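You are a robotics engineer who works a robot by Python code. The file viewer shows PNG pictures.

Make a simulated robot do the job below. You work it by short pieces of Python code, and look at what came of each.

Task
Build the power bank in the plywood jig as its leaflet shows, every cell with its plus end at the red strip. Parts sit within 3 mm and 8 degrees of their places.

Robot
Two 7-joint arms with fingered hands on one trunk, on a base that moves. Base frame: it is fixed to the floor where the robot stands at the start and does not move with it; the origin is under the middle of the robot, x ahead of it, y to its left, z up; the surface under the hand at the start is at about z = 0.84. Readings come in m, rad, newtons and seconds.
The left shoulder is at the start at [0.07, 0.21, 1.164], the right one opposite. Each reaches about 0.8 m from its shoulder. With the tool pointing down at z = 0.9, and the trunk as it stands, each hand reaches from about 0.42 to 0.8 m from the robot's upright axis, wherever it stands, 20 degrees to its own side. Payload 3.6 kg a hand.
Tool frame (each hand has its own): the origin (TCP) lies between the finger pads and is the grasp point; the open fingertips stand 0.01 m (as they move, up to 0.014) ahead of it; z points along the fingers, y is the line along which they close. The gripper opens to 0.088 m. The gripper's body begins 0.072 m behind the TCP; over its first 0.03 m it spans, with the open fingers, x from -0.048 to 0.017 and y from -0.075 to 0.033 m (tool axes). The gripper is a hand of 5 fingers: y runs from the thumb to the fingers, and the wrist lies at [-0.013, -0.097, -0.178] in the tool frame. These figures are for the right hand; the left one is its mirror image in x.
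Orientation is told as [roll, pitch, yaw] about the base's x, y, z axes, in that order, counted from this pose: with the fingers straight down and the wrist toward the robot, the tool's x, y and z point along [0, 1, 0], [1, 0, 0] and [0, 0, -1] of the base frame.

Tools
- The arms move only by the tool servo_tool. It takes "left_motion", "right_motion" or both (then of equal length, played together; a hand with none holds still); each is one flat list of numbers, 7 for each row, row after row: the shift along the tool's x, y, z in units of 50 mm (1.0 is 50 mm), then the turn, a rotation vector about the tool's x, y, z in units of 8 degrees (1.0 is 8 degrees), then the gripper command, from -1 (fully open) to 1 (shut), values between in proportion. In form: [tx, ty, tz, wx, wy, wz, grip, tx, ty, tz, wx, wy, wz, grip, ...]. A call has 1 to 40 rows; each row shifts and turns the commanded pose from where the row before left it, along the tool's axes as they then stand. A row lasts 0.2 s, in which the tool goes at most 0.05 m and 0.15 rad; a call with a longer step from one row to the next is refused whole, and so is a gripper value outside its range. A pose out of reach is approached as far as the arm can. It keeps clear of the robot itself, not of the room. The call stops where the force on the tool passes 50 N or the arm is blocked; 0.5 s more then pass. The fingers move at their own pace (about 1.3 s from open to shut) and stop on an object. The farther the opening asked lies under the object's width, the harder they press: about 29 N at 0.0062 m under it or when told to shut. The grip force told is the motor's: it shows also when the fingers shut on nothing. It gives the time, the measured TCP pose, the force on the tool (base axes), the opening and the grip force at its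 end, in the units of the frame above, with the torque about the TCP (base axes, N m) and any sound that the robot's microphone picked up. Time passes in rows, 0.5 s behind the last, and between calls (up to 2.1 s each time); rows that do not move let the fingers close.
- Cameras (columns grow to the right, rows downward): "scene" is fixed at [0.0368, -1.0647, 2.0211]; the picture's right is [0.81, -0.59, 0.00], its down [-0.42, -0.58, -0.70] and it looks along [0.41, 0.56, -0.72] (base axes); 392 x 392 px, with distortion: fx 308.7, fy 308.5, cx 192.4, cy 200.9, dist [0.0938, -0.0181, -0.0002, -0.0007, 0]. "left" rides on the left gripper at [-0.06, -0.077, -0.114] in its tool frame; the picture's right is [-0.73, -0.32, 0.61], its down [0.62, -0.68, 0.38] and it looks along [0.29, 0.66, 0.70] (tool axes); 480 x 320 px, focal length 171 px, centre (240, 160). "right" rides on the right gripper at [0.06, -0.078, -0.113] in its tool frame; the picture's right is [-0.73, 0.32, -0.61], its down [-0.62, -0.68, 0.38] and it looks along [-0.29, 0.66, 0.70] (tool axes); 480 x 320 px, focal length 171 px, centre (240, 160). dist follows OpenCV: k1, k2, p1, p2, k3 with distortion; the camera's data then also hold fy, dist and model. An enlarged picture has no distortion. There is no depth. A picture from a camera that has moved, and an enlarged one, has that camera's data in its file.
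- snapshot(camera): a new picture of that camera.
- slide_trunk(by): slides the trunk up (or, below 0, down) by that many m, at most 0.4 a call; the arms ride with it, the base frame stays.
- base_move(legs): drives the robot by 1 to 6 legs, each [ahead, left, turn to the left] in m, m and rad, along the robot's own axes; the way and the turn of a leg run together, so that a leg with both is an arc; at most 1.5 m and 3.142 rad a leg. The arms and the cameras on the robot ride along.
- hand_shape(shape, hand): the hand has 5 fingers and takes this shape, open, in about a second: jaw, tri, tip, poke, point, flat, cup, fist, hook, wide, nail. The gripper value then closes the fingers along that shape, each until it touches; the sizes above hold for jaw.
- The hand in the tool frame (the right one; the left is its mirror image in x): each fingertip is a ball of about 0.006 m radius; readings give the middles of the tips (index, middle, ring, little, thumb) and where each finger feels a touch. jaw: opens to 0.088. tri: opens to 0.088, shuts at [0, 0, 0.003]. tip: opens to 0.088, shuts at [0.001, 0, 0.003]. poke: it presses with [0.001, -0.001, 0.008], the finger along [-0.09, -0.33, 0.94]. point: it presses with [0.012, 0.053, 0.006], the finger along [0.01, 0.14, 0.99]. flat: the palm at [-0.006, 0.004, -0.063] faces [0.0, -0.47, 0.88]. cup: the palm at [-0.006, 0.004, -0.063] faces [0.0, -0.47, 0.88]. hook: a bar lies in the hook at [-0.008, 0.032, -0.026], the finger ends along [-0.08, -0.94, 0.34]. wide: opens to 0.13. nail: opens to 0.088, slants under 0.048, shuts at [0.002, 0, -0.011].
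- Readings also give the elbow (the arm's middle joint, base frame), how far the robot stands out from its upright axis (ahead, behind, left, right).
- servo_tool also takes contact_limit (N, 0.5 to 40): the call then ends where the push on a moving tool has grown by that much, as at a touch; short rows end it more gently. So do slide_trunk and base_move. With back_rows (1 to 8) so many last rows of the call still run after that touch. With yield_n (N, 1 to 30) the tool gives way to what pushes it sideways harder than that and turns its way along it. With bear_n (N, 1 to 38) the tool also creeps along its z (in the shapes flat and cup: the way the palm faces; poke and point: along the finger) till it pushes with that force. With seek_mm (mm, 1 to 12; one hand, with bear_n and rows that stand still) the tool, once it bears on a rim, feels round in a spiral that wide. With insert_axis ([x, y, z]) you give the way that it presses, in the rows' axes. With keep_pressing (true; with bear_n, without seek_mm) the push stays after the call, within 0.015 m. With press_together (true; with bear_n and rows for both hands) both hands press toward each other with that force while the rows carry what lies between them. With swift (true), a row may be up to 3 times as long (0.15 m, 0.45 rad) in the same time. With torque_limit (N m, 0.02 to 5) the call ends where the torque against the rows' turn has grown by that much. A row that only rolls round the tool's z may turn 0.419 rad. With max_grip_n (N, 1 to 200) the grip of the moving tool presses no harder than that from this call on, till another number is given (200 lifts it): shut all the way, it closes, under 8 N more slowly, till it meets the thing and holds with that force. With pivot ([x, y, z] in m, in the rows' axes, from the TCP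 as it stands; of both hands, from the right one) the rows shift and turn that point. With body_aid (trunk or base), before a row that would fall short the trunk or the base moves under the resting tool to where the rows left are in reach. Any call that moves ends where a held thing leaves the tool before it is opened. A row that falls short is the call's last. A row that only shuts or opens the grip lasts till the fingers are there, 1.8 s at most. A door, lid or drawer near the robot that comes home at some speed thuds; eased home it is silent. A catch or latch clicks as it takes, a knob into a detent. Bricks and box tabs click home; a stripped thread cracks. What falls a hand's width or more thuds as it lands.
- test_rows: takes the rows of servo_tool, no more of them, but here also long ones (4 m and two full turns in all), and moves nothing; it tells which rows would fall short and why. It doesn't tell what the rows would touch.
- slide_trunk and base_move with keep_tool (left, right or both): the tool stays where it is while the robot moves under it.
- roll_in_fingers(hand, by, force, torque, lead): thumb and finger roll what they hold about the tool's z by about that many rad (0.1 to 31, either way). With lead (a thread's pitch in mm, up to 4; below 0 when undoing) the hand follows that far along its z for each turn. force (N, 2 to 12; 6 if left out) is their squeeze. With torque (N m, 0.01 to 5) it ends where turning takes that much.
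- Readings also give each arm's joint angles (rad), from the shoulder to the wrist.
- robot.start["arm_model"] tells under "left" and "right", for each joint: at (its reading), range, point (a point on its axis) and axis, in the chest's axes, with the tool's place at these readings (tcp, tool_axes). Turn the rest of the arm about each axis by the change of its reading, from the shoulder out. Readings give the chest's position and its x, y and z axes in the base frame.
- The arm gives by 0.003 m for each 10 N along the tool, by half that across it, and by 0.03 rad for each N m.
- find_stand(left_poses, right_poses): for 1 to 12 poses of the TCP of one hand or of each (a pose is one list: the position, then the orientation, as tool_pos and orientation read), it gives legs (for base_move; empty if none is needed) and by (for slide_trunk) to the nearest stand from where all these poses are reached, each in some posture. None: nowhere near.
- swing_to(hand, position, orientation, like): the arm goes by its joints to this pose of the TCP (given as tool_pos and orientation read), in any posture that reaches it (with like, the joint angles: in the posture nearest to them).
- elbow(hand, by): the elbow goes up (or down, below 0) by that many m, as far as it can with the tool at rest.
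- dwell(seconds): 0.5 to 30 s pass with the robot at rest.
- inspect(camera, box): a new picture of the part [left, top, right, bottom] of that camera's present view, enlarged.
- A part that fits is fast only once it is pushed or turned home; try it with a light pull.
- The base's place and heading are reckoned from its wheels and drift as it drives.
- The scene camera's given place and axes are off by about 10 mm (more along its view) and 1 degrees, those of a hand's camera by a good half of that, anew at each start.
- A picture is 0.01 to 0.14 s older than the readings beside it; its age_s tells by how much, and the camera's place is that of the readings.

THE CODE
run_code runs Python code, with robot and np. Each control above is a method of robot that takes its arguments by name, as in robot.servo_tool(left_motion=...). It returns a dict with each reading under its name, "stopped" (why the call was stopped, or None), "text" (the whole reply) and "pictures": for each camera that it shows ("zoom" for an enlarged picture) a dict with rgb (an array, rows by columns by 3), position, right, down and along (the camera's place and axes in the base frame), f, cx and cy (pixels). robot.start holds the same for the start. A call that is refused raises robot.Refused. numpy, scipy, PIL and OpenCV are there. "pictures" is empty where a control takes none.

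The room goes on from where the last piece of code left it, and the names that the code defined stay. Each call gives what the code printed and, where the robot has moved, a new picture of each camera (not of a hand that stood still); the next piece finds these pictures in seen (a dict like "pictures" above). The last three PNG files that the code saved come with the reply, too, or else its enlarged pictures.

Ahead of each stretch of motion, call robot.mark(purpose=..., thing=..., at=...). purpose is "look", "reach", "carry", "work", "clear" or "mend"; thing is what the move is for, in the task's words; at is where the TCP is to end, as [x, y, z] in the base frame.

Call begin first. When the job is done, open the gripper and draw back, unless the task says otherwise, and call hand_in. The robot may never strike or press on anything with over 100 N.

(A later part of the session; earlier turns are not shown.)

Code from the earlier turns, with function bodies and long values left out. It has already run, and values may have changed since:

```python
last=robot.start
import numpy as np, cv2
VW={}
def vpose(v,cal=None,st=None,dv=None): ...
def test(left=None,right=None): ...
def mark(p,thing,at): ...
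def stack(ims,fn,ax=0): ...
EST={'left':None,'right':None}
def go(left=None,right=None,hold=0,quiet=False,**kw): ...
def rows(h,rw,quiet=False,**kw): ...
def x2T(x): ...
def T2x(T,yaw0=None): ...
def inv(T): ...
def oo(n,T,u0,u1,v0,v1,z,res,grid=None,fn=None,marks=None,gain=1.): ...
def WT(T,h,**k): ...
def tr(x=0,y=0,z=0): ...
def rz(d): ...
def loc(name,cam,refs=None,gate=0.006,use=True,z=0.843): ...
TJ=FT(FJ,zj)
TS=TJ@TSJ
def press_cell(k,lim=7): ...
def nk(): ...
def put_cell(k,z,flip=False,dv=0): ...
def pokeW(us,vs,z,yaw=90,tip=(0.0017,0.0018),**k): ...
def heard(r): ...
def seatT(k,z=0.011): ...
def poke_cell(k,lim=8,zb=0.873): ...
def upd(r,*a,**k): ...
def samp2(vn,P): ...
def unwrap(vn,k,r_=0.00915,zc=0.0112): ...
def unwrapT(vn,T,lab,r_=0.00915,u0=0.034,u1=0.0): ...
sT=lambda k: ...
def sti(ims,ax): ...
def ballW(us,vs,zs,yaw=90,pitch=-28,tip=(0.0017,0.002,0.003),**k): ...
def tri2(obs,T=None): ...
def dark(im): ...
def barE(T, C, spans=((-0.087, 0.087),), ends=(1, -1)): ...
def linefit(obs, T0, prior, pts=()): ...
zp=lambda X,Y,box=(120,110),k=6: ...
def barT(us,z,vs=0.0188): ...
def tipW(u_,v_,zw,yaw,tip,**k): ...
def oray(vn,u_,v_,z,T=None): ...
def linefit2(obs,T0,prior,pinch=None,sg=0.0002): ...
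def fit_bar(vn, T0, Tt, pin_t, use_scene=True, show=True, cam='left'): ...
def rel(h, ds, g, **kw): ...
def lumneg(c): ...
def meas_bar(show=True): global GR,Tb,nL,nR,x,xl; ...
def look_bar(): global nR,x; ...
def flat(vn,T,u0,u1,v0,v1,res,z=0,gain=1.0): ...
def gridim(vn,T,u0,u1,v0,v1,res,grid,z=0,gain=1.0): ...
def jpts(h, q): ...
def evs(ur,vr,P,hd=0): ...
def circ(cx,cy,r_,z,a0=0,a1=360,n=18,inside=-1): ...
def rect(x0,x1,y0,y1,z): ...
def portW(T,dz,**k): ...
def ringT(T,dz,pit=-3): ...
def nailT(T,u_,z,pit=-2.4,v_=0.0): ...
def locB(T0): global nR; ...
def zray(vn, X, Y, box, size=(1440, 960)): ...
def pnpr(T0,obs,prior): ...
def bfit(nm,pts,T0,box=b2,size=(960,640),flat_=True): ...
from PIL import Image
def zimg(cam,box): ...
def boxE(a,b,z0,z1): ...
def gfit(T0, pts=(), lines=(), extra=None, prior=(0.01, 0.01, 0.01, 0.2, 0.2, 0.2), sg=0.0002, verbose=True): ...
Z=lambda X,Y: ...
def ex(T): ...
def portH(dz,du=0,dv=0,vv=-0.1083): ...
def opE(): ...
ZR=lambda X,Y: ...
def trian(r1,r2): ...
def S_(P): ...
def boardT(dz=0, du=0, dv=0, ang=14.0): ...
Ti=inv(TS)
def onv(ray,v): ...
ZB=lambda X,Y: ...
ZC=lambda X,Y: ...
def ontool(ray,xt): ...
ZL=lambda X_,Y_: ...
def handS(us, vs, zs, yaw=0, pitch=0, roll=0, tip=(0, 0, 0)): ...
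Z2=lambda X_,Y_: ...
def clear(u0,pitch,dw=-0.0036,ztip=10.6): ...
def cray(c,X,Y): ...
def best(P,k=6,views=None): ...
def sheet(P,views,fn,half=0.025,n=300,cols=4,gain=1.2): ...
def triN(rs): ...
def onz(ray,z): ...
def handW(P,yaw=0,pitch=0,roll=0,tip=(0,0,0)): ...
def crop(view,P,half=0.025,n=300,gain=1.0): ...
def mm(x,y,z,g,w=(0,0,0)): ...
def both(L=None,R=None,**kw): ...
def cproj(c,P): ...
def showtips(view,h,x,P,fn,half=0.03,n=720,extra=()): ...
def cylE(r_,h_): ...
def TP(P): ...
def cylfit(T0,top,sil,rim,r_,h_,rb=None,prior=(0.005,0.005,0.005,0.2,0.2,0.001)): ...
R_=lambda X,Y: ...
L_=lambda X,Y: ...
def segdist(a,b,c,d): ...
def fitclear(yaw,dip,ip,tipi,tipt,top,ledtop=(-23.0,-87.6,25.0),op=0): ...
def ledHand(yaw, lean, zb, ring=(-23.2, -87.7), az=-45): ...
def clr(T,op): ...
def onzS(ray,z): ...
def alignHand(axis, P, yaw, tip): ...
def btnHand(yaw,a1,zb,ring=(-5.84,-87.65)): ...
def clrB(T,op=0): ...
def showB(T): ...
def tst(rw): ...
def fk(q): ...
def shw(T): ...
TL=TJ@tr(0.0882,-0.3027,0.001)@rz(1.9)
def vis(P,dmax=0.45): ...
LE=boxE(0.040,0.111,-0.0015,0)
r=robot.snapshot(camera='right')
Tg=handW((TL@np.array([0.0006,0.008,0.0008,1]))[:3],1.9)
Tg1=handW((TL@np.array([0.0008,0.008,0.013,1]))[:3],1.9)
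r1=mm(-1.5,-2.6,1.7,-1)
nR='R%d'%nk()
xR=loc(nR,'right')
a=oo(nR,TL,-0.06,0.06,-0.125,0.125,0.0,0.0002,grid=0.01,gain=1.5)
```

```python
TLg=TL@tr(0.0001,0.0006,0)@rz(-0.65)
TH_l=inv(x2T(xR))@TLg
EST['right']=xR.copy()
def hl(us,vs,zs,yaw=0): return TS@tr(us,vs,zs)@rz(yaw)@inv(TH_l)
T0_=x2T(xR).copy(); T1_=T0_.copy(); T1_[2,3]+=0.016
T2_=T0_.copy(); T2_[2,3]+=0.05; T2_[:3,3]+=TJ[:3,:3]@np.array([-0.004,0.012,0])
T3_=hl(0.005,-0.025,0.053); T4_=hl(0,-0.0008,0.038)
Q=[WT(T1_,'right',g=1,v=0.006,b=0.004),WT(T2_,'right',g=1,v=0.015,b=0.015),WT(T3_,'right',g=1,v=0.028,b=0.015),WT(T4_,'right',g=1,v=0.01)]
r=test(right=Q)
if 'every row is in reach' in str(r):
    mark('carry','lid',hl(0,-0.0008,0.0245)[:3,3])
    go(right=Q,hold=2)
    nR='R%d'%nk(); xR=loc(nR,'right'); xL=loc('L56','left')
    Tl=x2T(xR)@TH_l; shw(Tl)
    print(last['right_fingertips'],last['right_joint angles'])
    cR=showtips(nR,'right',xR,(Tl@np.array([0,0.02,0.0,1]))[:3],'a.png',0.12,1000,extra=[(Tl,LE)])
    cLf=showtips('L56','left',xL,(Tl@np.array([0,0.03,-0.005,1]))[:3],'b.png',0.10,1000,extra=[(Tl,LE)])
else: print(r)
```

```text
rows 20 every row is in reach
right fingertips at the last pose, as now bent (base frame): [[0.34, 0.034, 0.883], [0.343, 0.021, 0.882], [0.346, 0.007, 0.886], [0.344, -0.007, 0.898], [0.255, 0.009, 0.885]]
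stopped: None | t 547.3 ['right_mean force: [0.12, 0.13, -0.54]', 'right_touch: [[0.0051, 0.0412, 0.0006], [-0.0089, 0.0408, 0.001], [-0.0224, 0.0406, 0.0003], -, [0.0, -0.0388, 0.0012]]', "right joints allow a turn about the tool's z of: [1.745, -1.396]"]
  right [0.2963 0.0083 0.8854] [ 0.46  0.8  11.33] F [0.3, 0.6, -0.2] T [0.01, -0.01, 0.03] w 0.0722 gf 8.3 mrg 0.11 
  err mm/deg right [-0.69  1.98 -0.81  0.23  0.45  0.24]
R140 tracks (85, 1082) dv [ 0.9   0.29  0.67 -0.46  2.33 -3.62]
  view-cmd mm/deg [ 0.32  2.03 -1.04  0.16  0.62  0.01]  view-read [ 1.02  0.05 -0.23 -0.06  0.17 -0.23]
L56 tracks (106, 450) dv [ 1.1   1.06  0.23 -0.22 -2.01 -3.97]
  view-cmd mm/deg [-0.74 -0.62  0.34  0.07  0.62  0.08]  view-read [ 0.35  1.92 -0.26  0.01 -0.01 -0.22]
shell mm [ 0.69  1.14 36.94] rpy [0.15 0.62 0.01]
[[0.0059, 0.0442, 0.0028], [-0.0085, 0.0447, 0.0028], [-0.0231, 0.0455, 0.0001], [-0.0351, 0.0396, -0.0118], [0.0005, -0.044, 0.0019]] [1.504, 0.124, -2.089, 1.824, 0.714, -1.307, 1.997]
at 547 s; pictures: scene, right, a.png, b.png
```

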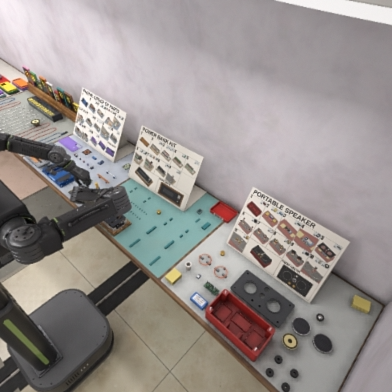

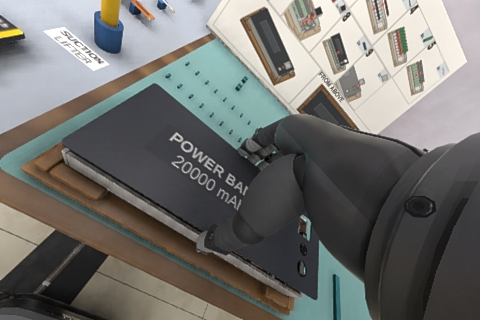

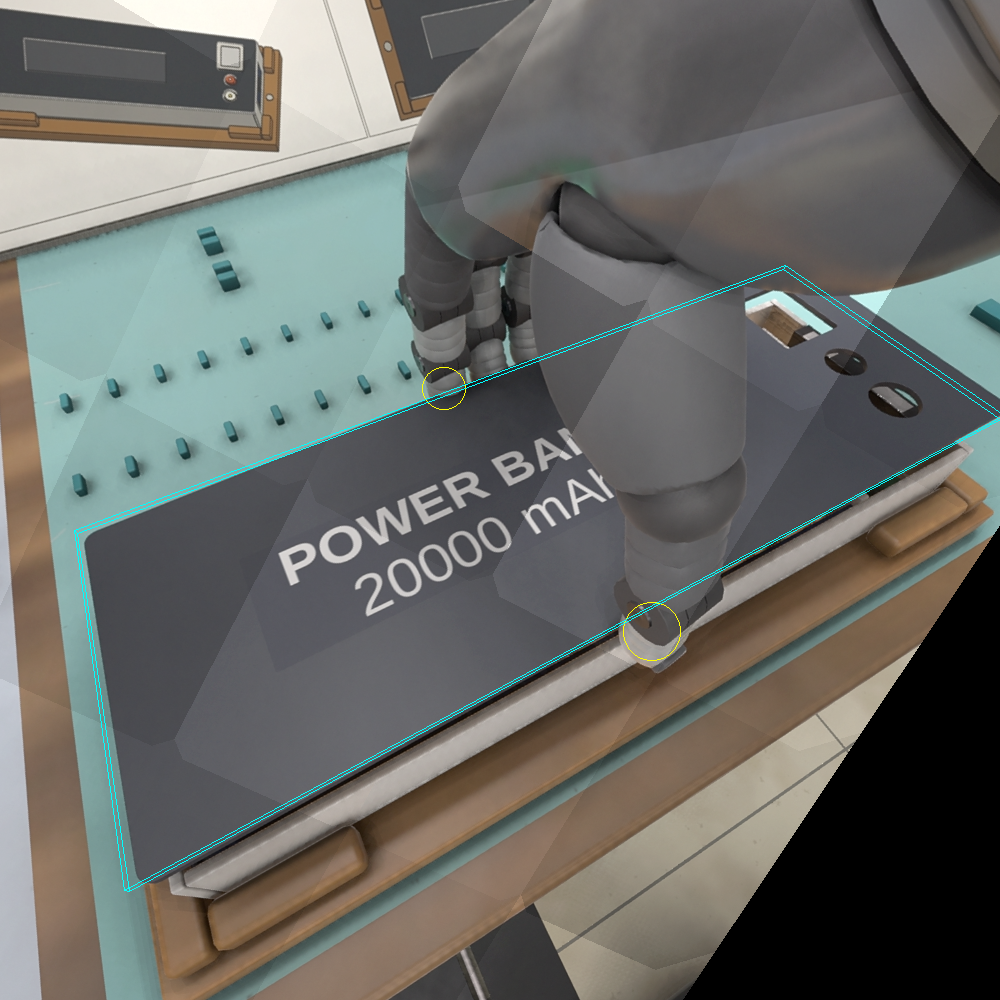

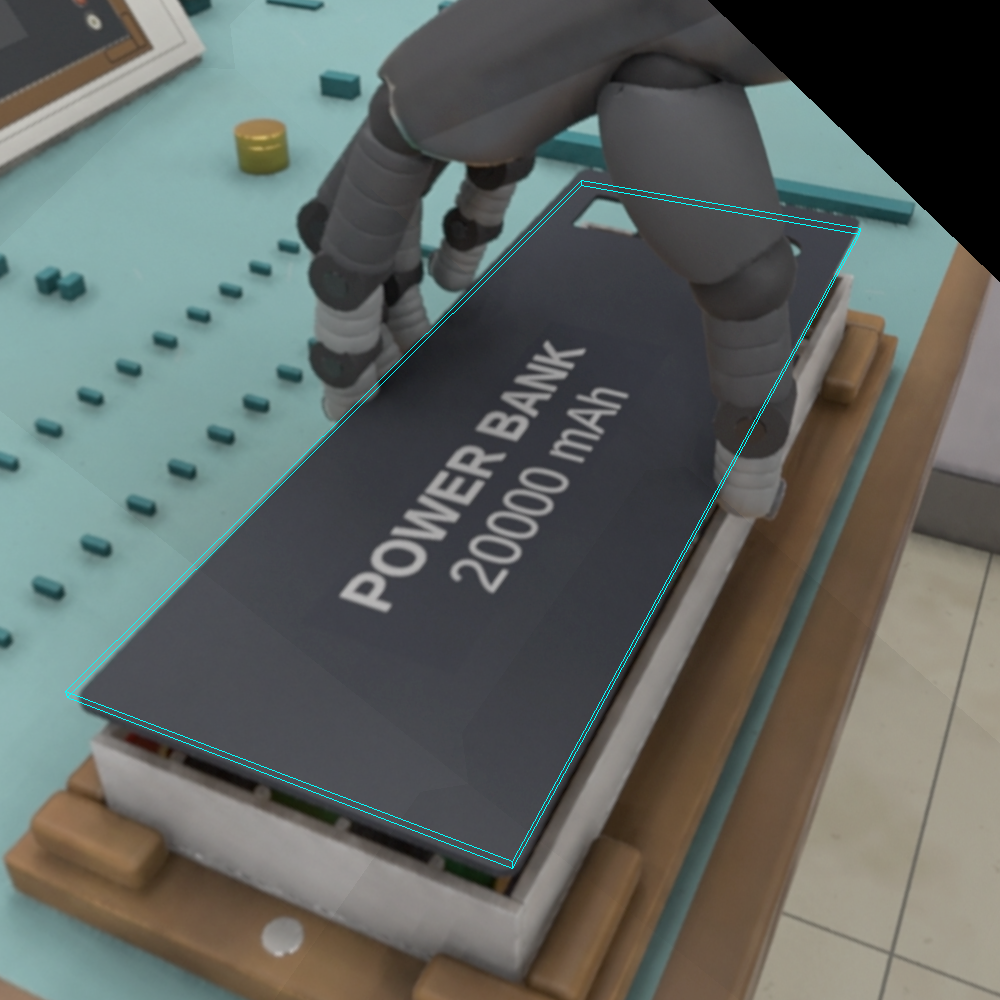

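```python
def sv(a,fn): (Image.fromarray(a) if isinstance(a,np.ndarray) else a).save(fn)
def oray(view,T,u,v,z=0.0):
    R,C=vpose(VW[view]); P=(T@np.array([u*1e-3,v*1e-3,z,1]))[:3]; d=P-C; return C,d/np.linalg.norm(d)
ims=[oo(n_,Tl,-0.055,0.05,-0.125,0.125,0.0,0.00018,grid=0.01,gain=1.6) for n_ in (nR,'L56')]
stack(ims,'a.png',0)
```

```text
at 547 s; pictures: a.png
```

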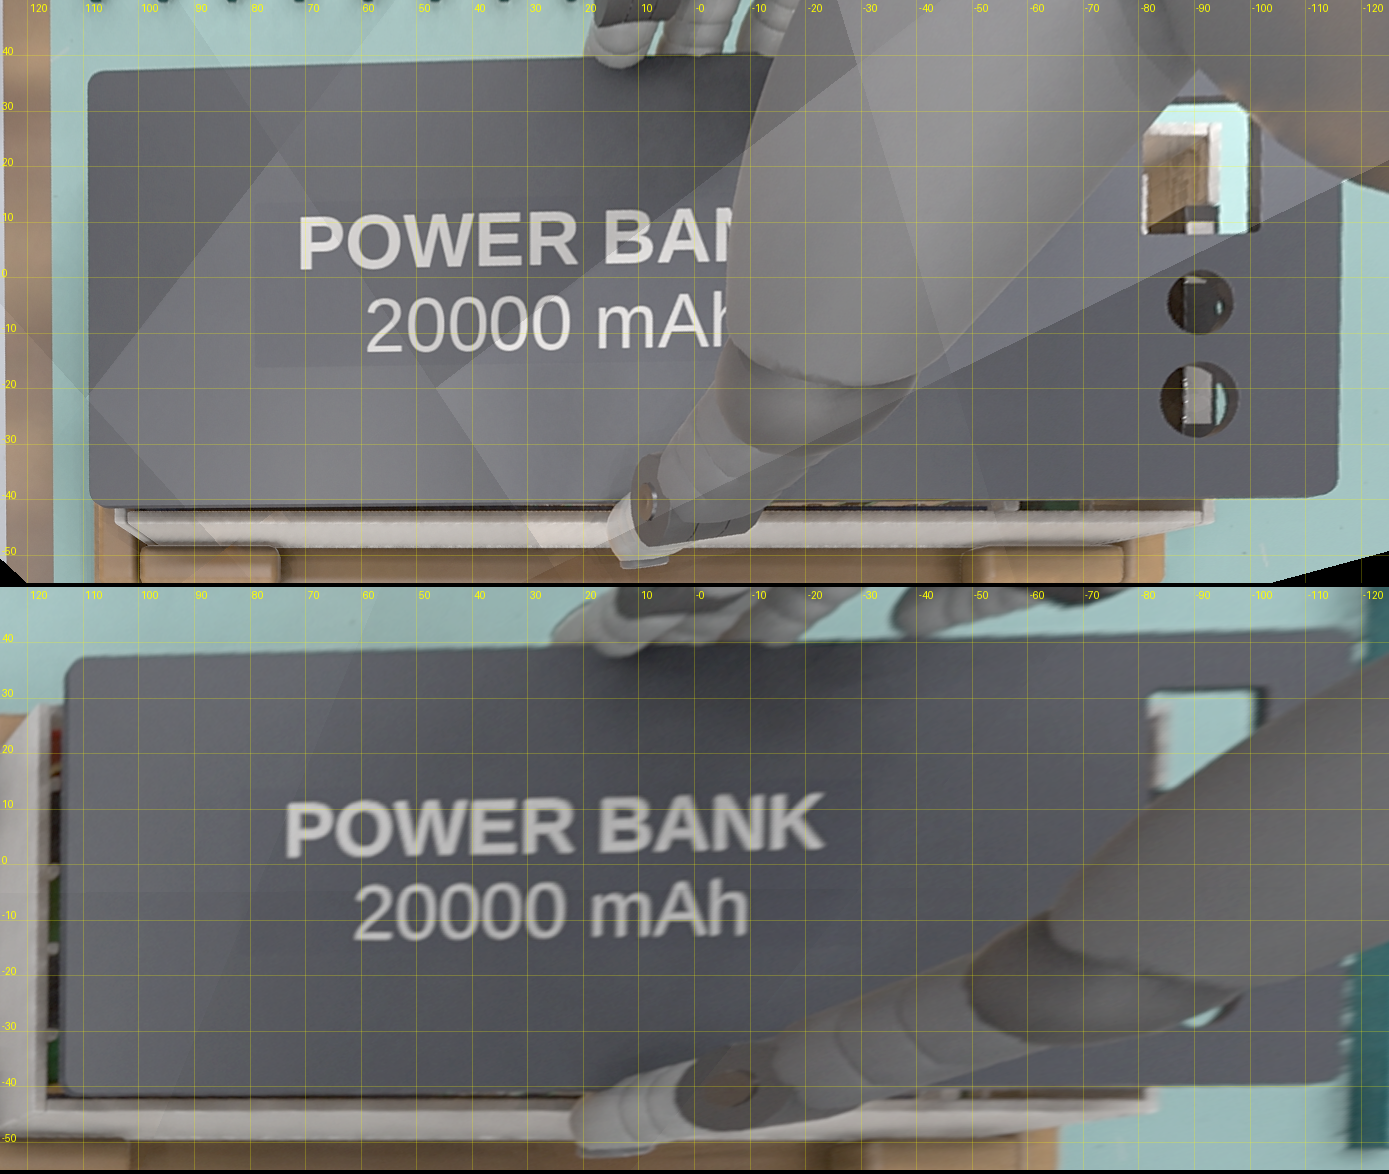

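```python
LM=dict(P=(2.85,71.7),two=(-12.05,59.5),B=(2.85,16.7),m=(-12.05,17.9),K=(2.85,-21.6),h=(-12.05,-8.6),sqL=(6.35,-76.7),sqR=(6.35,-96.6),btn=(-5.75,-86.7),led=(-22.65,-86.7))
def lidfit(T0,obs,edges,scales=(1.0,)):
    for s_ in scales:
        pts=[(oray(vn,T0,*q),(LM[k][0]*1e-3*s_,LM[k][1]*1e-3*s_,0)) for vn,k,q in obs]
        a,b=0.03985*s_,0.11055*s_
        E_={'far':((a,-b,0),(a,b,0)),'near':((-a,-b,0),(-a,b,0)),'left':((-a,b,0),(a,b,0)),'right':((-a,-b,0),(a,-b,0))}
        ln=[(oray(vn,T0,*q),)+E_[k] for vn,k,q in edges]
        print('scale',s_); T=gfit(T0,pts,ln); shw(T)
    return T
L_n='L56'
obs=[(nR,'P',(1.5,70.8)),(nR,'two',(-13.4,58.7)),(nR,'B',(2.4,15.9)),(nR,'m',(-12.6,17.1)),(nR,'sqL',(7.7,-80.6)),(nR,'sqR',(7.9,-101.8)),(nR,'btn',(-4.5,-91.0)),(nR,'led',(-22.0,-90.9)),
(L_n,'P',(1.3,73.5)),(L_n,'two',(-13.6,61.1)),(L_n,'B',(2.2,17.0)),(L_n,'m',(-12.9,18.5)),(L_n,'K',(3.0,-23.5)),(L_n,'h',(-12.5,-9.4))]
edg=[(nR,'far',(37.2,100)),(nR,'far',(39.3,30)),(nR,'left',(20,109.2)),(nR,'left',(-30,108.9)),(nR,'right',(-30,-115.9)),(nR,'right',(10,-116.5)),(L_n,'far',(37.4,100)),(L_n,'far',(41.8,-100))]
Tl2=lidfit(Tl,obs,edg,(1.01,1.005,1.0))
# shell rim check in both views
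ims=[oo(n_,TS,-0.055,0.05,-0.125,0.125,0.0228,0.00018,grid=0.01,gain=1.6) for n_ in (nR,'L56')]
stack(ims,'a.png',0)
```

```text
scale 1.01
pt res [0.29 0.13 0.17 0.18 0.12 0.18 0.18 0.05 0.13 0.25 0.09 0.21 0.2  0.12] line res [-0.02  0.16 -0.17 -0.06 -0.16  0.02 -0.23 -0.28] extra []
 sd [0.07 0.08 0.09 0.06 0.18 0.05]
shell mm [ 0.66 -0.11 36.4 ] rpy [-1.3   0.32  0.1 ]
scale 1.005
pt res [0.29 0.23 0.25 0.29 0.13 0.17 0.17 0.11 0.25 0.3  0.18 0.26 0.12 0.12] line res [ 0.01  0.15 -0.33 -0.18 -0.11 -0.03 -0.17 -0.27] extra []
 sd [0.07 0.08 0.09 0.06 0.18 0.05]
shell mm [ 0.44  0.26 36.77] rpy [-1.46  0.2  -0.01]
scale 1.0
pt res [0.29 0.33 0.38 0.47 0.15 0.17 0.18 0.19 0.37 0.35 0.27 0.3  0.12 0.14] line res [ 0.05  0.15 -0.49 -0.29 -0.05 -0.09 -0.11 -0.26] extra []
 sd [0.07 0.08 0.09 0.06 0.19 0.06]
shell mm [ 0.22  0.64 37.14] rpy [-1.62  0.08 -0.11]
at 547 s; pictures: a.png
```

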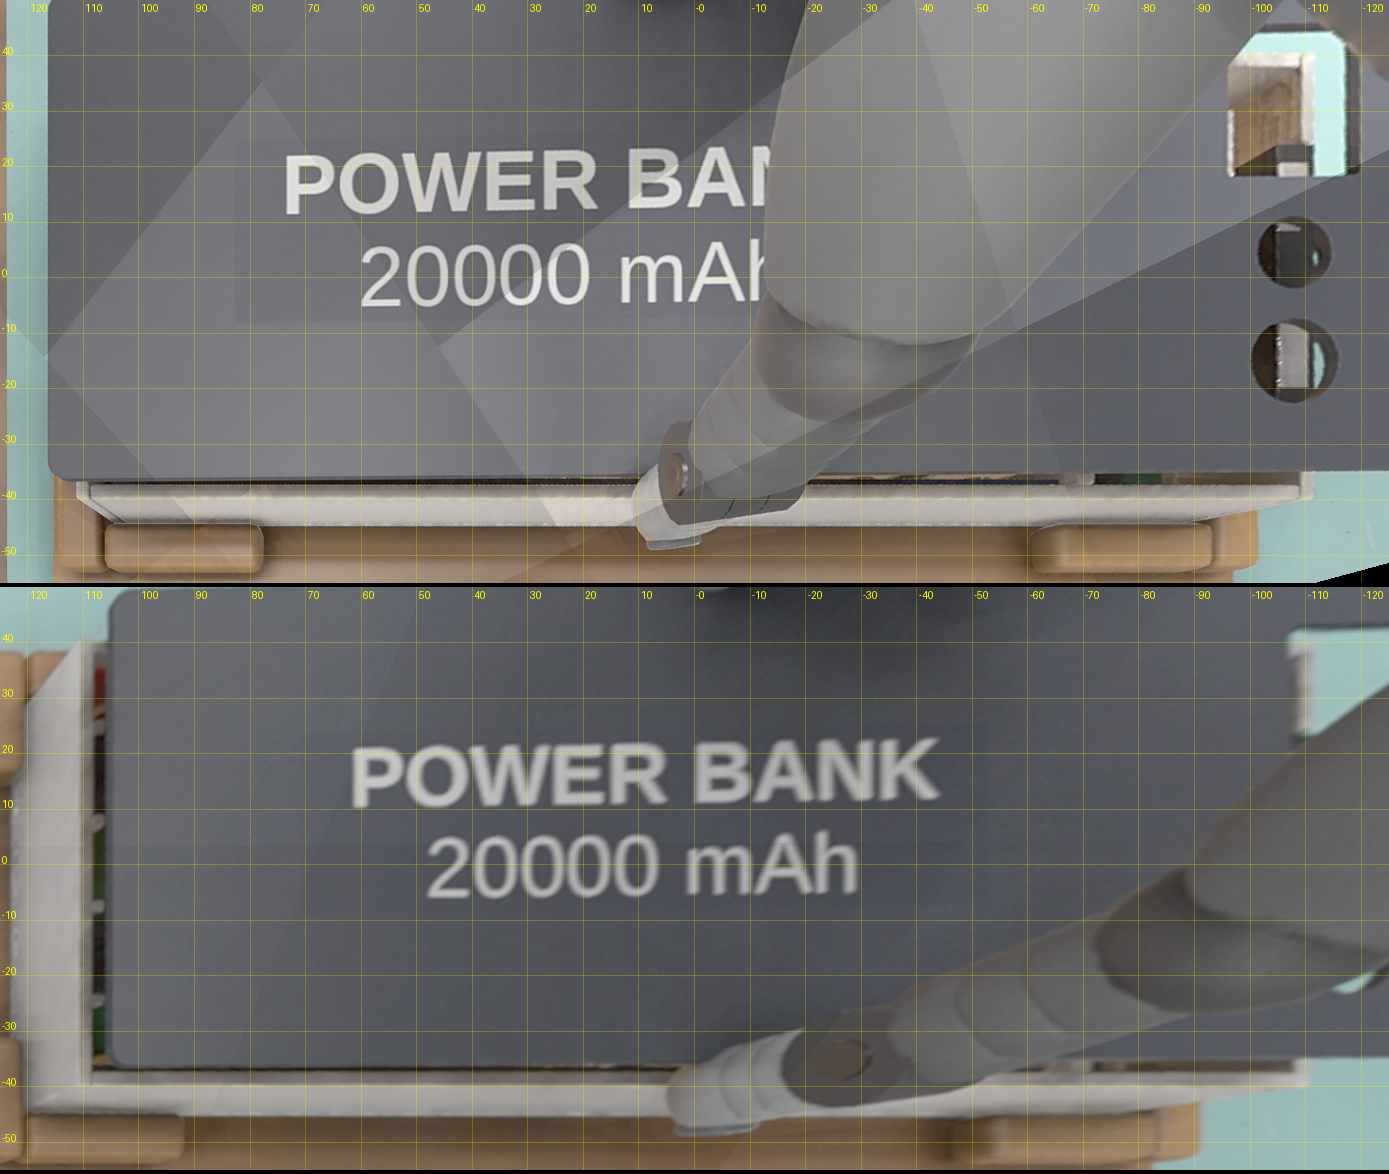

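```python
for k in LM: LM[k]=(LM[k][0]*1.008,LM[k][1]*1.008)
Tl2=TS@tr(0.00057,0.00004,0.03655)@x2T(np.r_[0,0,0,0,0,0])*0 if False else None
from scipy.spatial.transform import Rotation as Ro
def poseS(u,v,z,r,p,y):
    M=np.eye(4); M[:3,:3]=Ro.from_euler('xyz',[r,p,y],degrees=True).as_matrix(); M[:3,3]=np.array([u,v,z])*1e-3; return TS@M
Tl=poseS(0.57,0.04,36.55,-1.36,0.27,0.06)
TH_l=inv(x2T(xR))@Tl
EST['right']=xR.copy()
go(right=[WT(hl(0,-0.0003,0.0305),'right',g=1,v=0.003)],contact_limit=3)
nR='R%d'%nk(); xR=loc(nR,'right'); xL=loc('L57','left'); L_n='L57'
Tl=x2T(xR)@TH_l; shw(Tl)
ims=[oo(n_,Tl,-0.055,0.05,-0.125,0.125,0.0,0.00018,grid=0.01,gain=1.6) for n_ in (nR,L_n)]
stack(ims,'a.png',0)
```

```text
stopped: None | t 548.5 ['right_touch: [[0.0058, 0.0408, 0.0003], [-0.0083, 0.0402, 0.0008], [-0.0226, 0.041, -0.0002], -, [0.0002, -0.0397, 0.001]]', "right joints allow a turn about the tool's z of: [1.745, -1.396]"]
  right [0.295  0.0062 0.8814] [ 1.15  0.52 10.87] F [0.6, 0.6, 0.1] T [-0.01, 0.0, -0.02] w 0.0722 gf 8.1 mrg 0.11 
  err mm/deg right [-1.79 -1.72  2.06 -0.61 -0.17 -0.18]
R141 tracks (112, 1135) dv [ 0.15  0.86  0.02 -0.67 -2.63 -1.84]
  view-cmd mm/deg [-0.03 -0.8   0.83 -0.66 -0.39 -0.22]  view-read [ 1.77  0.92 -1.23 -0.05 -0.22 -0.04]
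L57 tracks (124, 582) dv [ 1.24  1.    0.44  0.04 -0.37 -3.69]
  view-cmd mm/deg [-0.68 -0.72  0.57  0.01  0.69  0.09]  view-read [ 0.41  1.83 -0.03  0.01  0.06 -0.21]
shell mm [-0.2  -1.1  31.44] rpy [-0.65 -0.4  -0.21]
at 548 s; pictures: scene, right, a.png
```

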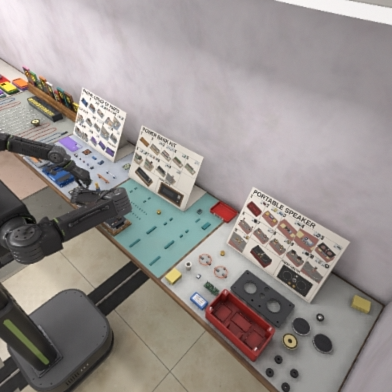

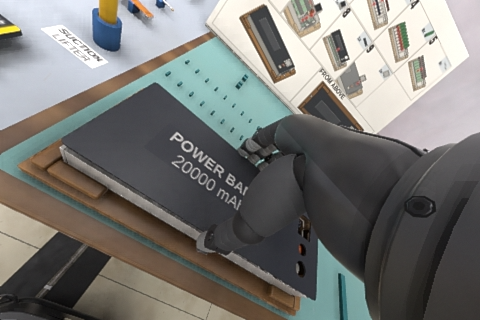

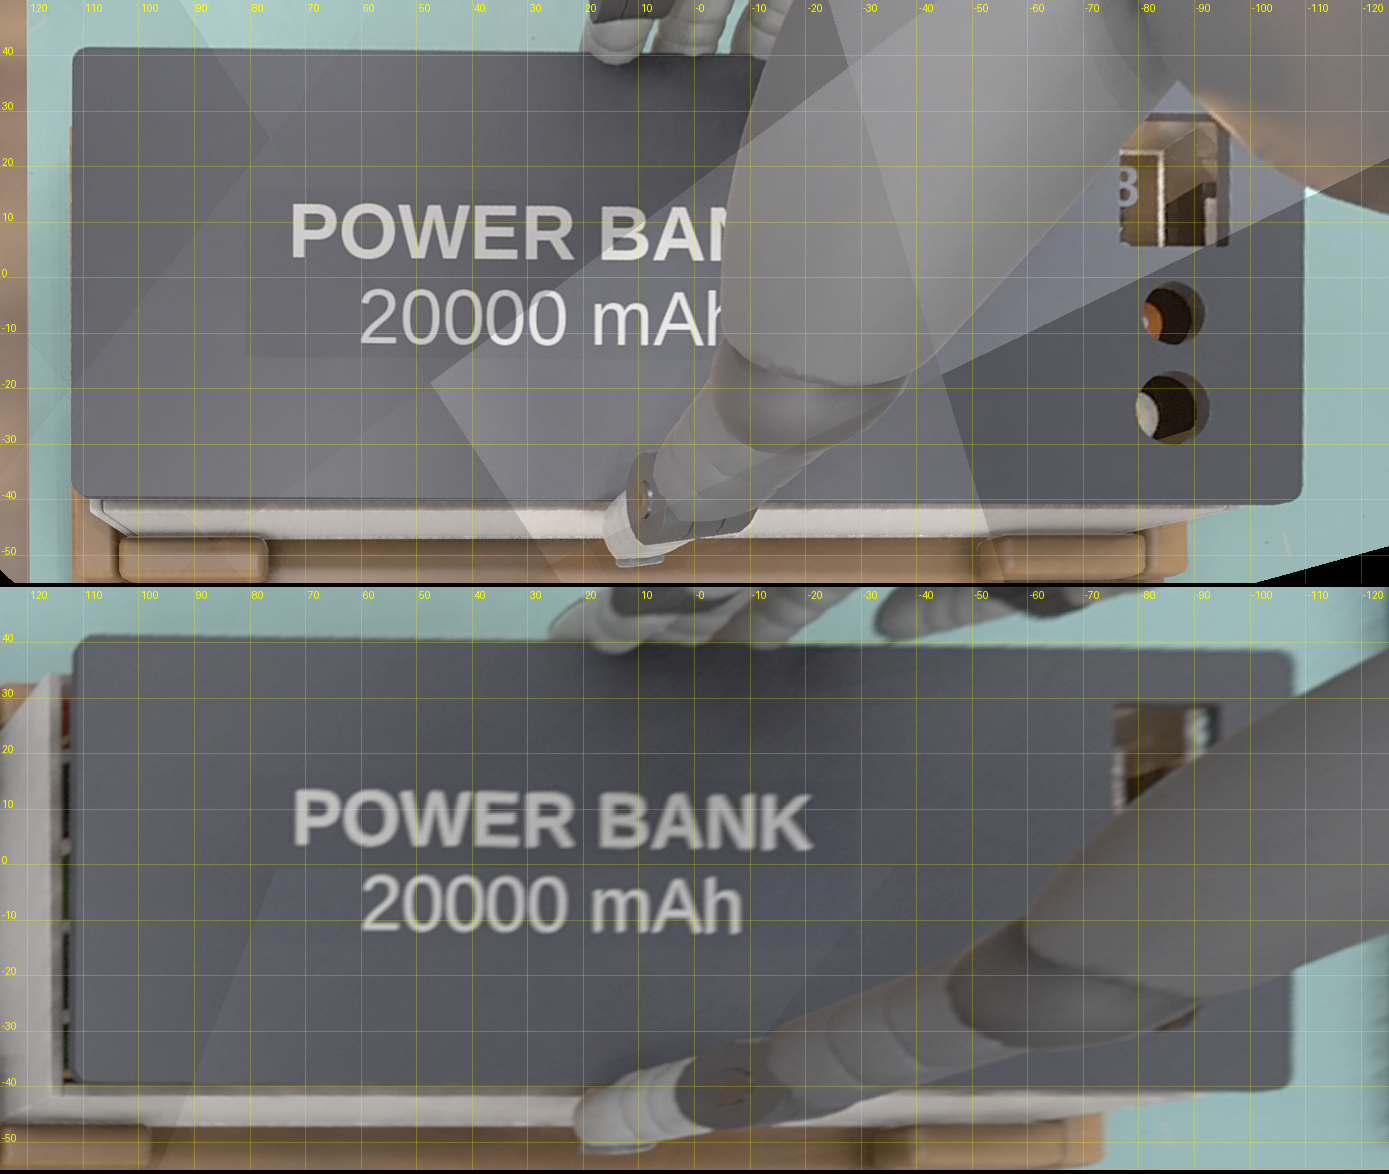

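```python
def lidfit(T0,obs,edges):
    pts=[(oray(vn,T0,*q),(LM[k][0]*1e-3,LM[k][1]*1e-3,0)) for vn,k,q in obs]
    a,b=0.03985*1.008,0.11055*1.008
    E_={'far':((a,-b,0),(a,b,0)),'near':((-a,-b,0),(-a,b,0)),'left':((-a,b,0),(a,b,0)),'right':((-a,-b,0),(a,-b,0))}
    ln=[(oray(vn,T0,*q),)+E_[k] for vn,k,q in edges]
    T=gfit(T0,pts,ln); shw(T); return T
obs=[(nR,'P',(3.7,72.4)),(nR,'two',(-11.8,60.0)),(nR,'B',(3.1,17.2)),(nR,'m',(-12.0,18.0)),(nR,'sqL',(5.8,-76.5)),(nR,'sqR',(5.6,-96.2)),(nR,'btn',(-6.4,-86.3)),(nR,'led',(-23.4,-86.1)),
(L_n,'P',(3.4,71.8)),(L_n,'two',(-12.0,59.8)),(L_n,'B',(3.0,16.9)),(L_n,'m',(-12.2,18.1)),(L_n,'K',(2.6,-21.3)),(L_n,'h',(-12.4,-8.5))]
edg=[(nR,'far',(41.3,100)),(nR,'far',(40.7,30)),(nR,'left',(20,111.9)),(nR,'left',(-30,112.1)),(nR,'right',(-30,-109.4)),(nR,'right',(10,-109.7)),(L_n,'far',(41.3,100)),(L_n,'far',(38.4,-100)),(L_n,'right',(35,-108)),(L_n,'right',(-30,-107.6))]
Tl2=lidfit(Tl,obs,edg)
LE=boxE(0.0402,0.1114,-0.0018,0)
cLf=showtips(L_n,'left',xL,(TS@np.array([0,0.108,0.026,1]))[:3],'a.png',0.05,1000)
cR=showtips(nR,'right',xR,(TS@np.array([-0.02,-0.085,0.026,1]))[:3],'b.png',0.04,900)
```

```text
pt res [0.15 0.11 0.37 0.09 0.28 0.31 0.26 0.13 0.07 0.28 0.09 0.13 0.08 0.22] line res [-0.06  0.19  0.05 -0.01  0.02  0.17  0.07 -0.4  -0.28 -0.43] extra []
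 sd [0.07 0.08 0.09 0.05 0.15 0.05]
shell mm [-0.2  -1.04 31.32] rpy [ 0.   -0.36 -0.35]
at 548 s; pictures: a.png, b.png
```

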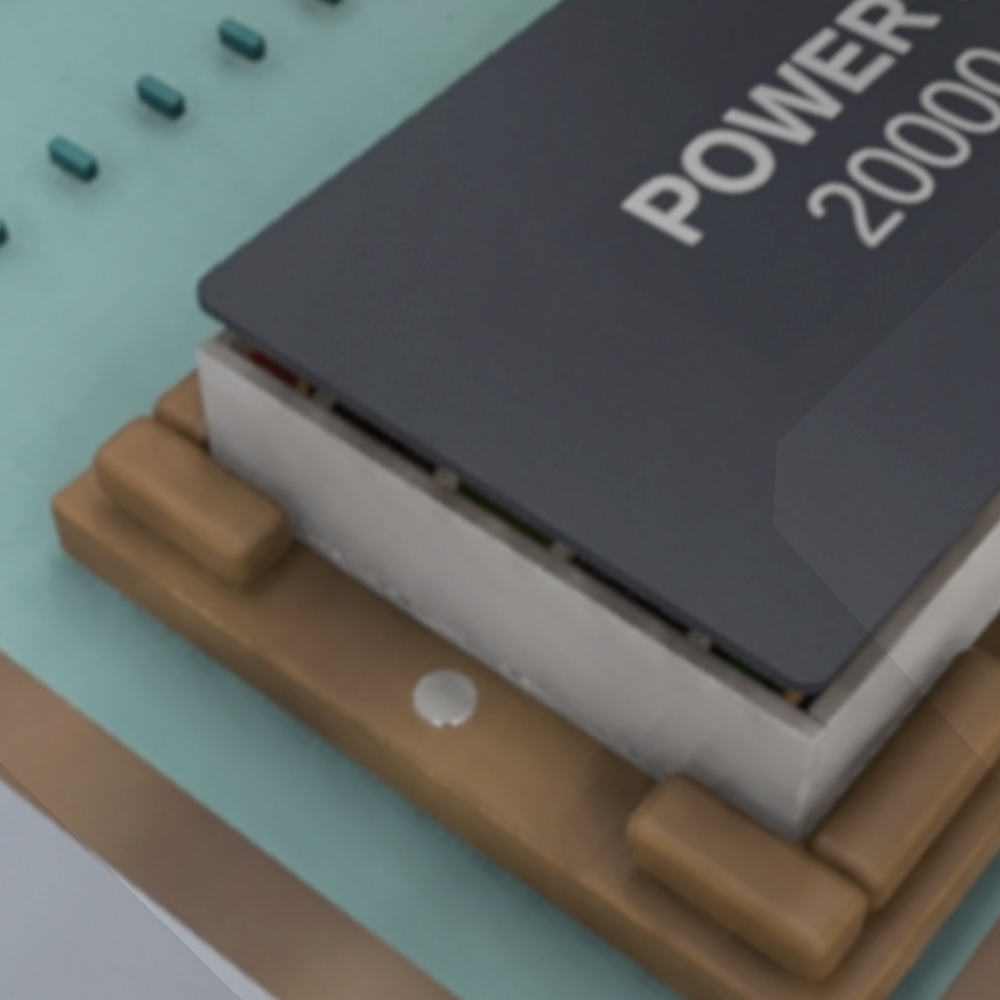

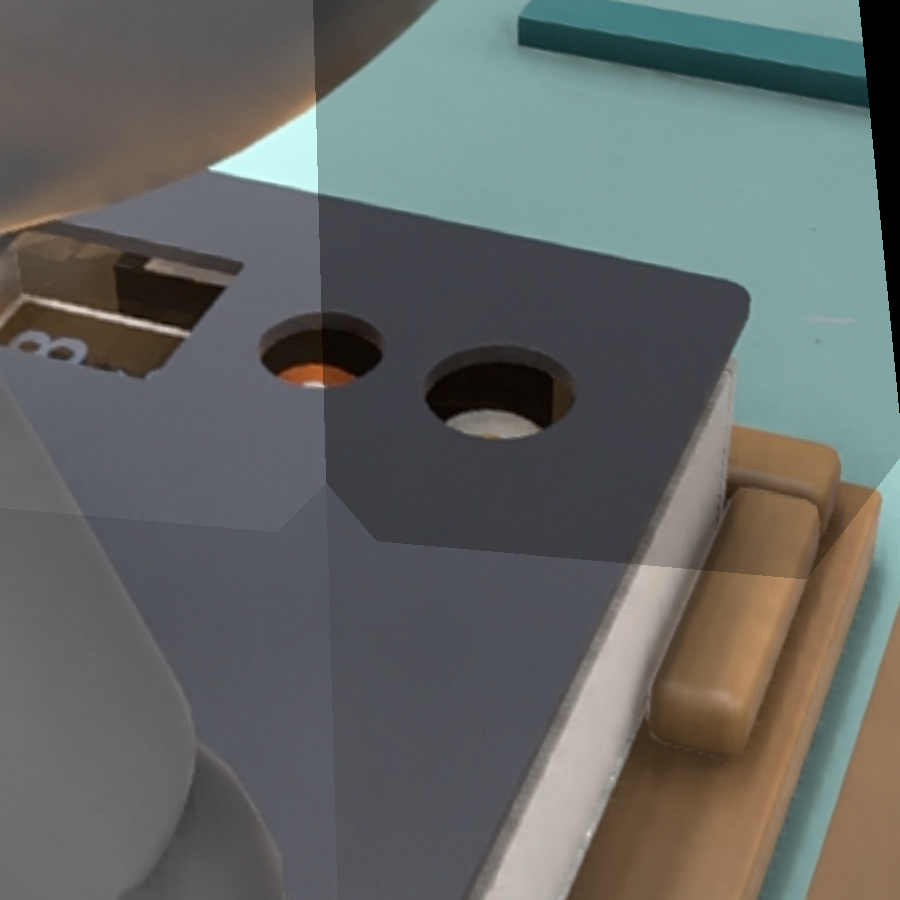

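```python
Tl=Tl2; TH_l=inv(x2T(xR))@Tl
EST['right']=xR.copy()
go(right=[WT(hl(0,-0.0005,0.030,-0.05),'right',g=1,v=0.002,b=0.0003),WT(hl(0,-0.0005,0.0255,-0.05),'right',g=1,v=0.0015)],contact_limit=3)
nR='R%d'%nk(); xR=loc(nR,'right'); xL=loc('L58','left'); L_n='L58'
Tl=x2T(xR)@TH_l; shw(Tl)
ims=[oo(n_,Tl,-0.055,0.05,-0.125,0.125,0.0,0.00018,grid=0.01,gain=1.6) for n_ in (nR,L_n)]
stack(ims,'c.png',0)
cLf=showtips(L_n,'left',xL,(TS@np.array([0,0.108,0.026,1]))[:3],'a.png',0.05,800)
cR=showtips(nR,'right',xR,(TS@np.array([-0.02,-0.085,0.026,1]))[:3],'b.png',0.04,800)
```

```text
stopped: None | t 550.0 ['right_touch: [[0.0062, 0.0408, -0.0003], [-0.0089, 0.0408, 0.0021], [-0.0231, 0.041, -0.0002], -, [0.0004, -0.0383, 0.0015]]', "right joints allow a turn about the tool's z of: [1.92, -3.142]"]
  right [0.2954 0.0074 0.8751] [ 1.38  0.52 11.27] F [2.0, 0.7, 0.9] T [0.02, -0.04, -0.04] w 0.0718 gf 7.8 mrg 0.12 
  err mm/deg right [-1.33 -0.2   0.74  0.27 -0.14  0.14]
R142 tracks (109, 1233) dv [ 0.51  0.53 -0.3   1.22  2.32 -1.76]
  view-cmd mm/deg [-0.39  0.11  1.01  0.45 -0.04  0.06]  view-read [ 0.94  0.31  0.27  0.18  0.1  -0.08]
L58 tracks (121, 682) dv [ 1.14  1.01  0.43  0.14 -0.6  -3.7 ]
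  view-cmd mm/deg [-0.68 -0.81  0.55  0.02  0.69  0.1 ]  view-read [ 0.41  1.74 -0.05  0.02  0.06 -0.2 ]
shell mm [-0.36 -0.31 26.44] rpy [ 0.45 -0.03  0.01]
at 550 s; pictures: scene, right, c.png, a.png, b.png
```

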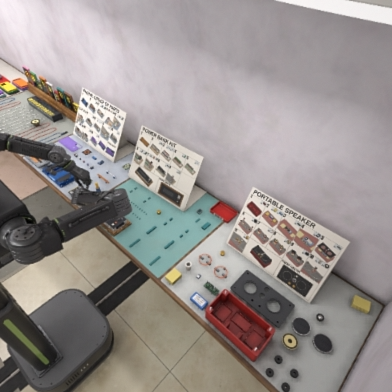

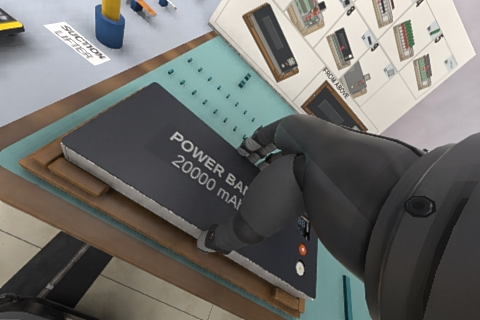

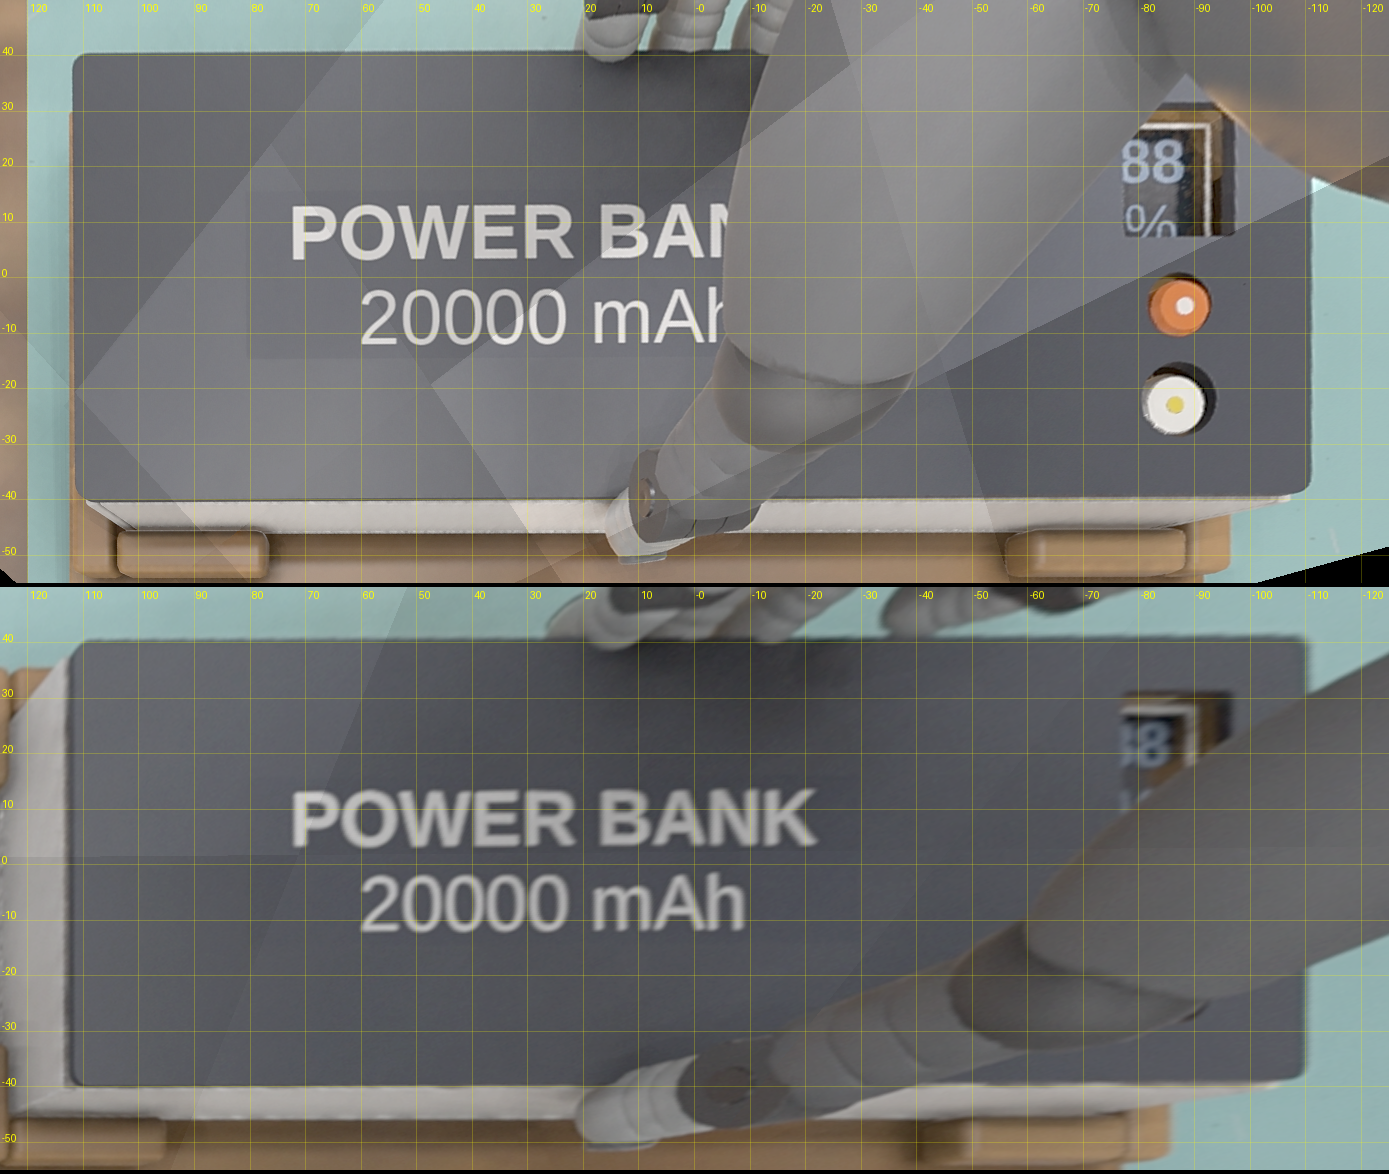

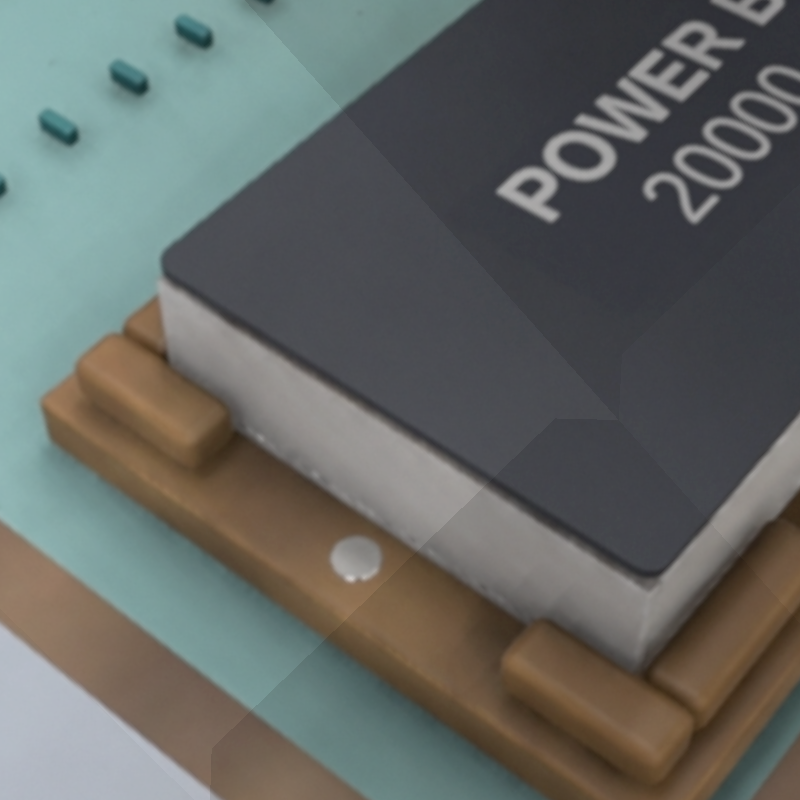

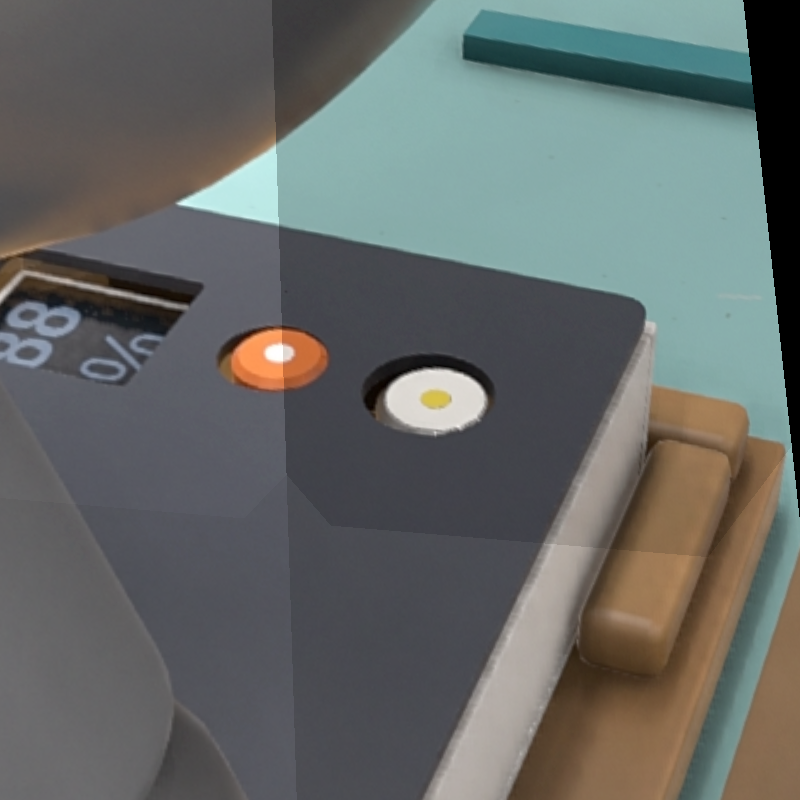

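```python
obs=[(nR,'P',(3.2,72.4)),(nR,'two',(-12.0,60.0)),(nR,'B',(3.4,17.2)),(nR,'m',(-11.8,18.0)),(nR,'sqL',(7.3,-77.2)),(nR,'sqR',(7.3,-97.2)),(nR,'btn',(-4.9,-87.2)),(nR,'led',(-21.8,-87.1)),
(L_n,'P',(3.3,72.2)),(L_n,'two',(-12.0,60.0)),(L_n,'B',(3.3,17.0)),(L_n,'m',(-11.8,18.1)),(L_n,'K',(3.4,-22.2)),(L_n,'h',(-11.8,-9.0))]
edg=[(nR,'far',(40.3,100)),(nR,'far',(40.7,30)),(nR,'left',(20,111.9)),(nR,'left',(-30,111.5)),(nR,'right',(-30,-111.1)),(nR,'right',(10,-111.1)),(L_n,'far',(40.5,100)),(L_n,'far',(41.2,-100)),(L_n,'right',(35,-110.6)),(L_n,'right',(-30,-110.3))]
Tl2=lidfit(Tl,obs,edg)
M=Ti@Tl2; yw=Ro.from_matrix(M[:3,:3]).as_euler('xyz',degrees=True)[2]
assert abs(M[0,3])<0.0008 and abs(M[1,3]+0.0003)<0.0009 and abs(yw)<0.5
r1=mm(0,0,1.2,1); r1[5]=0.6*yw/8
rows('right',[r1,mm(0,0,0,1)],contact_limit=3)
mark('work','lid',(TS@np.array([0,0.005,0.0335,1]))[:3])
rows('right',[mm(0,0,0,-1),mm(0,0,-6,-1),mm(0,0,-10,-1),mm(0,0,-3,0),mm(0,0,0,1),mm(0,0,0,1),mm(0,0,0,1)],max_grip_n=3.5)
nR='R%d'%nk(); xR=loc(nR,'right'); xL=loc('L59','left'); L_n='L59'
print(S_(xR[:3]), last['right_fingertips'])
Tl=poseS(0,0,24.8,0,0,0)
ims=[oo(n_,Tl,-0.055,0.05,-0.125,0.125,0.0,0.00018,grid=0.01,gain=1.6) for n_ in (nR,L_n)]
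stack(ims,'c.png',0)
cLf=showtips(L_n,'left',xL,(TS@np.array([0,0.108,0.026,1]))[:3],'a.png',0.05,800)
cR=showtips(nR,'right',xR,(TS@np.array([-0.02,-0.085,0.026,1]))[:3],'b.png',0.04,800)
```

```text
pt res [0.11 0.07 0.28 0.09 0.1  0.12 0.06 0.19 0.22 0.11 0.13 0.07 0.34 0.31] line res [-0.16 -0.03 -0.02  0.02  0.03  0.04  0.06  0.03 -0.16 -0.26] extra []
 sd [0.07 0.08 0.09 0.05 0.15 0.05]
shell mm [ 0.09 -0.18 26.53] rpy [ 0.59 -0.23  0.33]
stopped: None | t 550.5 ['right_touch: [[0.0057, 0.0413, 0.0], [-0.0093, 0.0409, 0.0024], [-0.0226, 0.0409, -0.0001], -, [-0.0005, -0.0388, 0.0014]]', "right joints allow a turn about the tool's z of: [1.92, -3.142]"]
  right [0.2953 0.008  0.8742] [ 1.38  0.52 11.27] F [0.5, 0.3, 2.0] T [0.02, -0.03, -0.04] w 0.0722 gf 7.9 mrg 0.12 
stopped: None | t 555.8 ['right_mean force: [-0.03, 0.06, 0.19]', "right joints allow a turn about the tool's z of: [1.92, -1.396]"]
  right [0.295  0.0076 0.8916] [ 1.6   0.74 10.93] F [0.4, -0.3, -0.6] T [0.04, -0.01, 0.0] w 0.0 gf 3.5 mrg 0.10 
R143 tracks (123, 1403) dv [-0.14  0.62 -1.64  0.83  2.39 -3.92]
  view-cmd mm/deg [ 1.01  0.46 -0.29  0.18  0.07 -0.14]  view-read [ 1.01  0.46 -0.29  0.18  0.07 -0.14]
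L59 tracks (148, 901) dv [ 1.22  0.95  0.65 -0.2   0.28 -3.36]
  view-cmd mm/deg [-0.71 -0.76  0.79 -0.03  0.7   0.12]  view-read [ 1.92  0.41  0.29 -0.03  0.07 -0.18]
[-0.97  9.01 43.64] [[0.0055, 0.002, 0.0037], [-0.0091, 0.001, 0.0025], [-0.0231, 0.0018, 0.0003], [-0.0356, 0.0045, -0.0097], [-0.0003, -0.0053, 0.0023]]
at 556 s; pictures: scene, right, c.png, a.png, b.png
```

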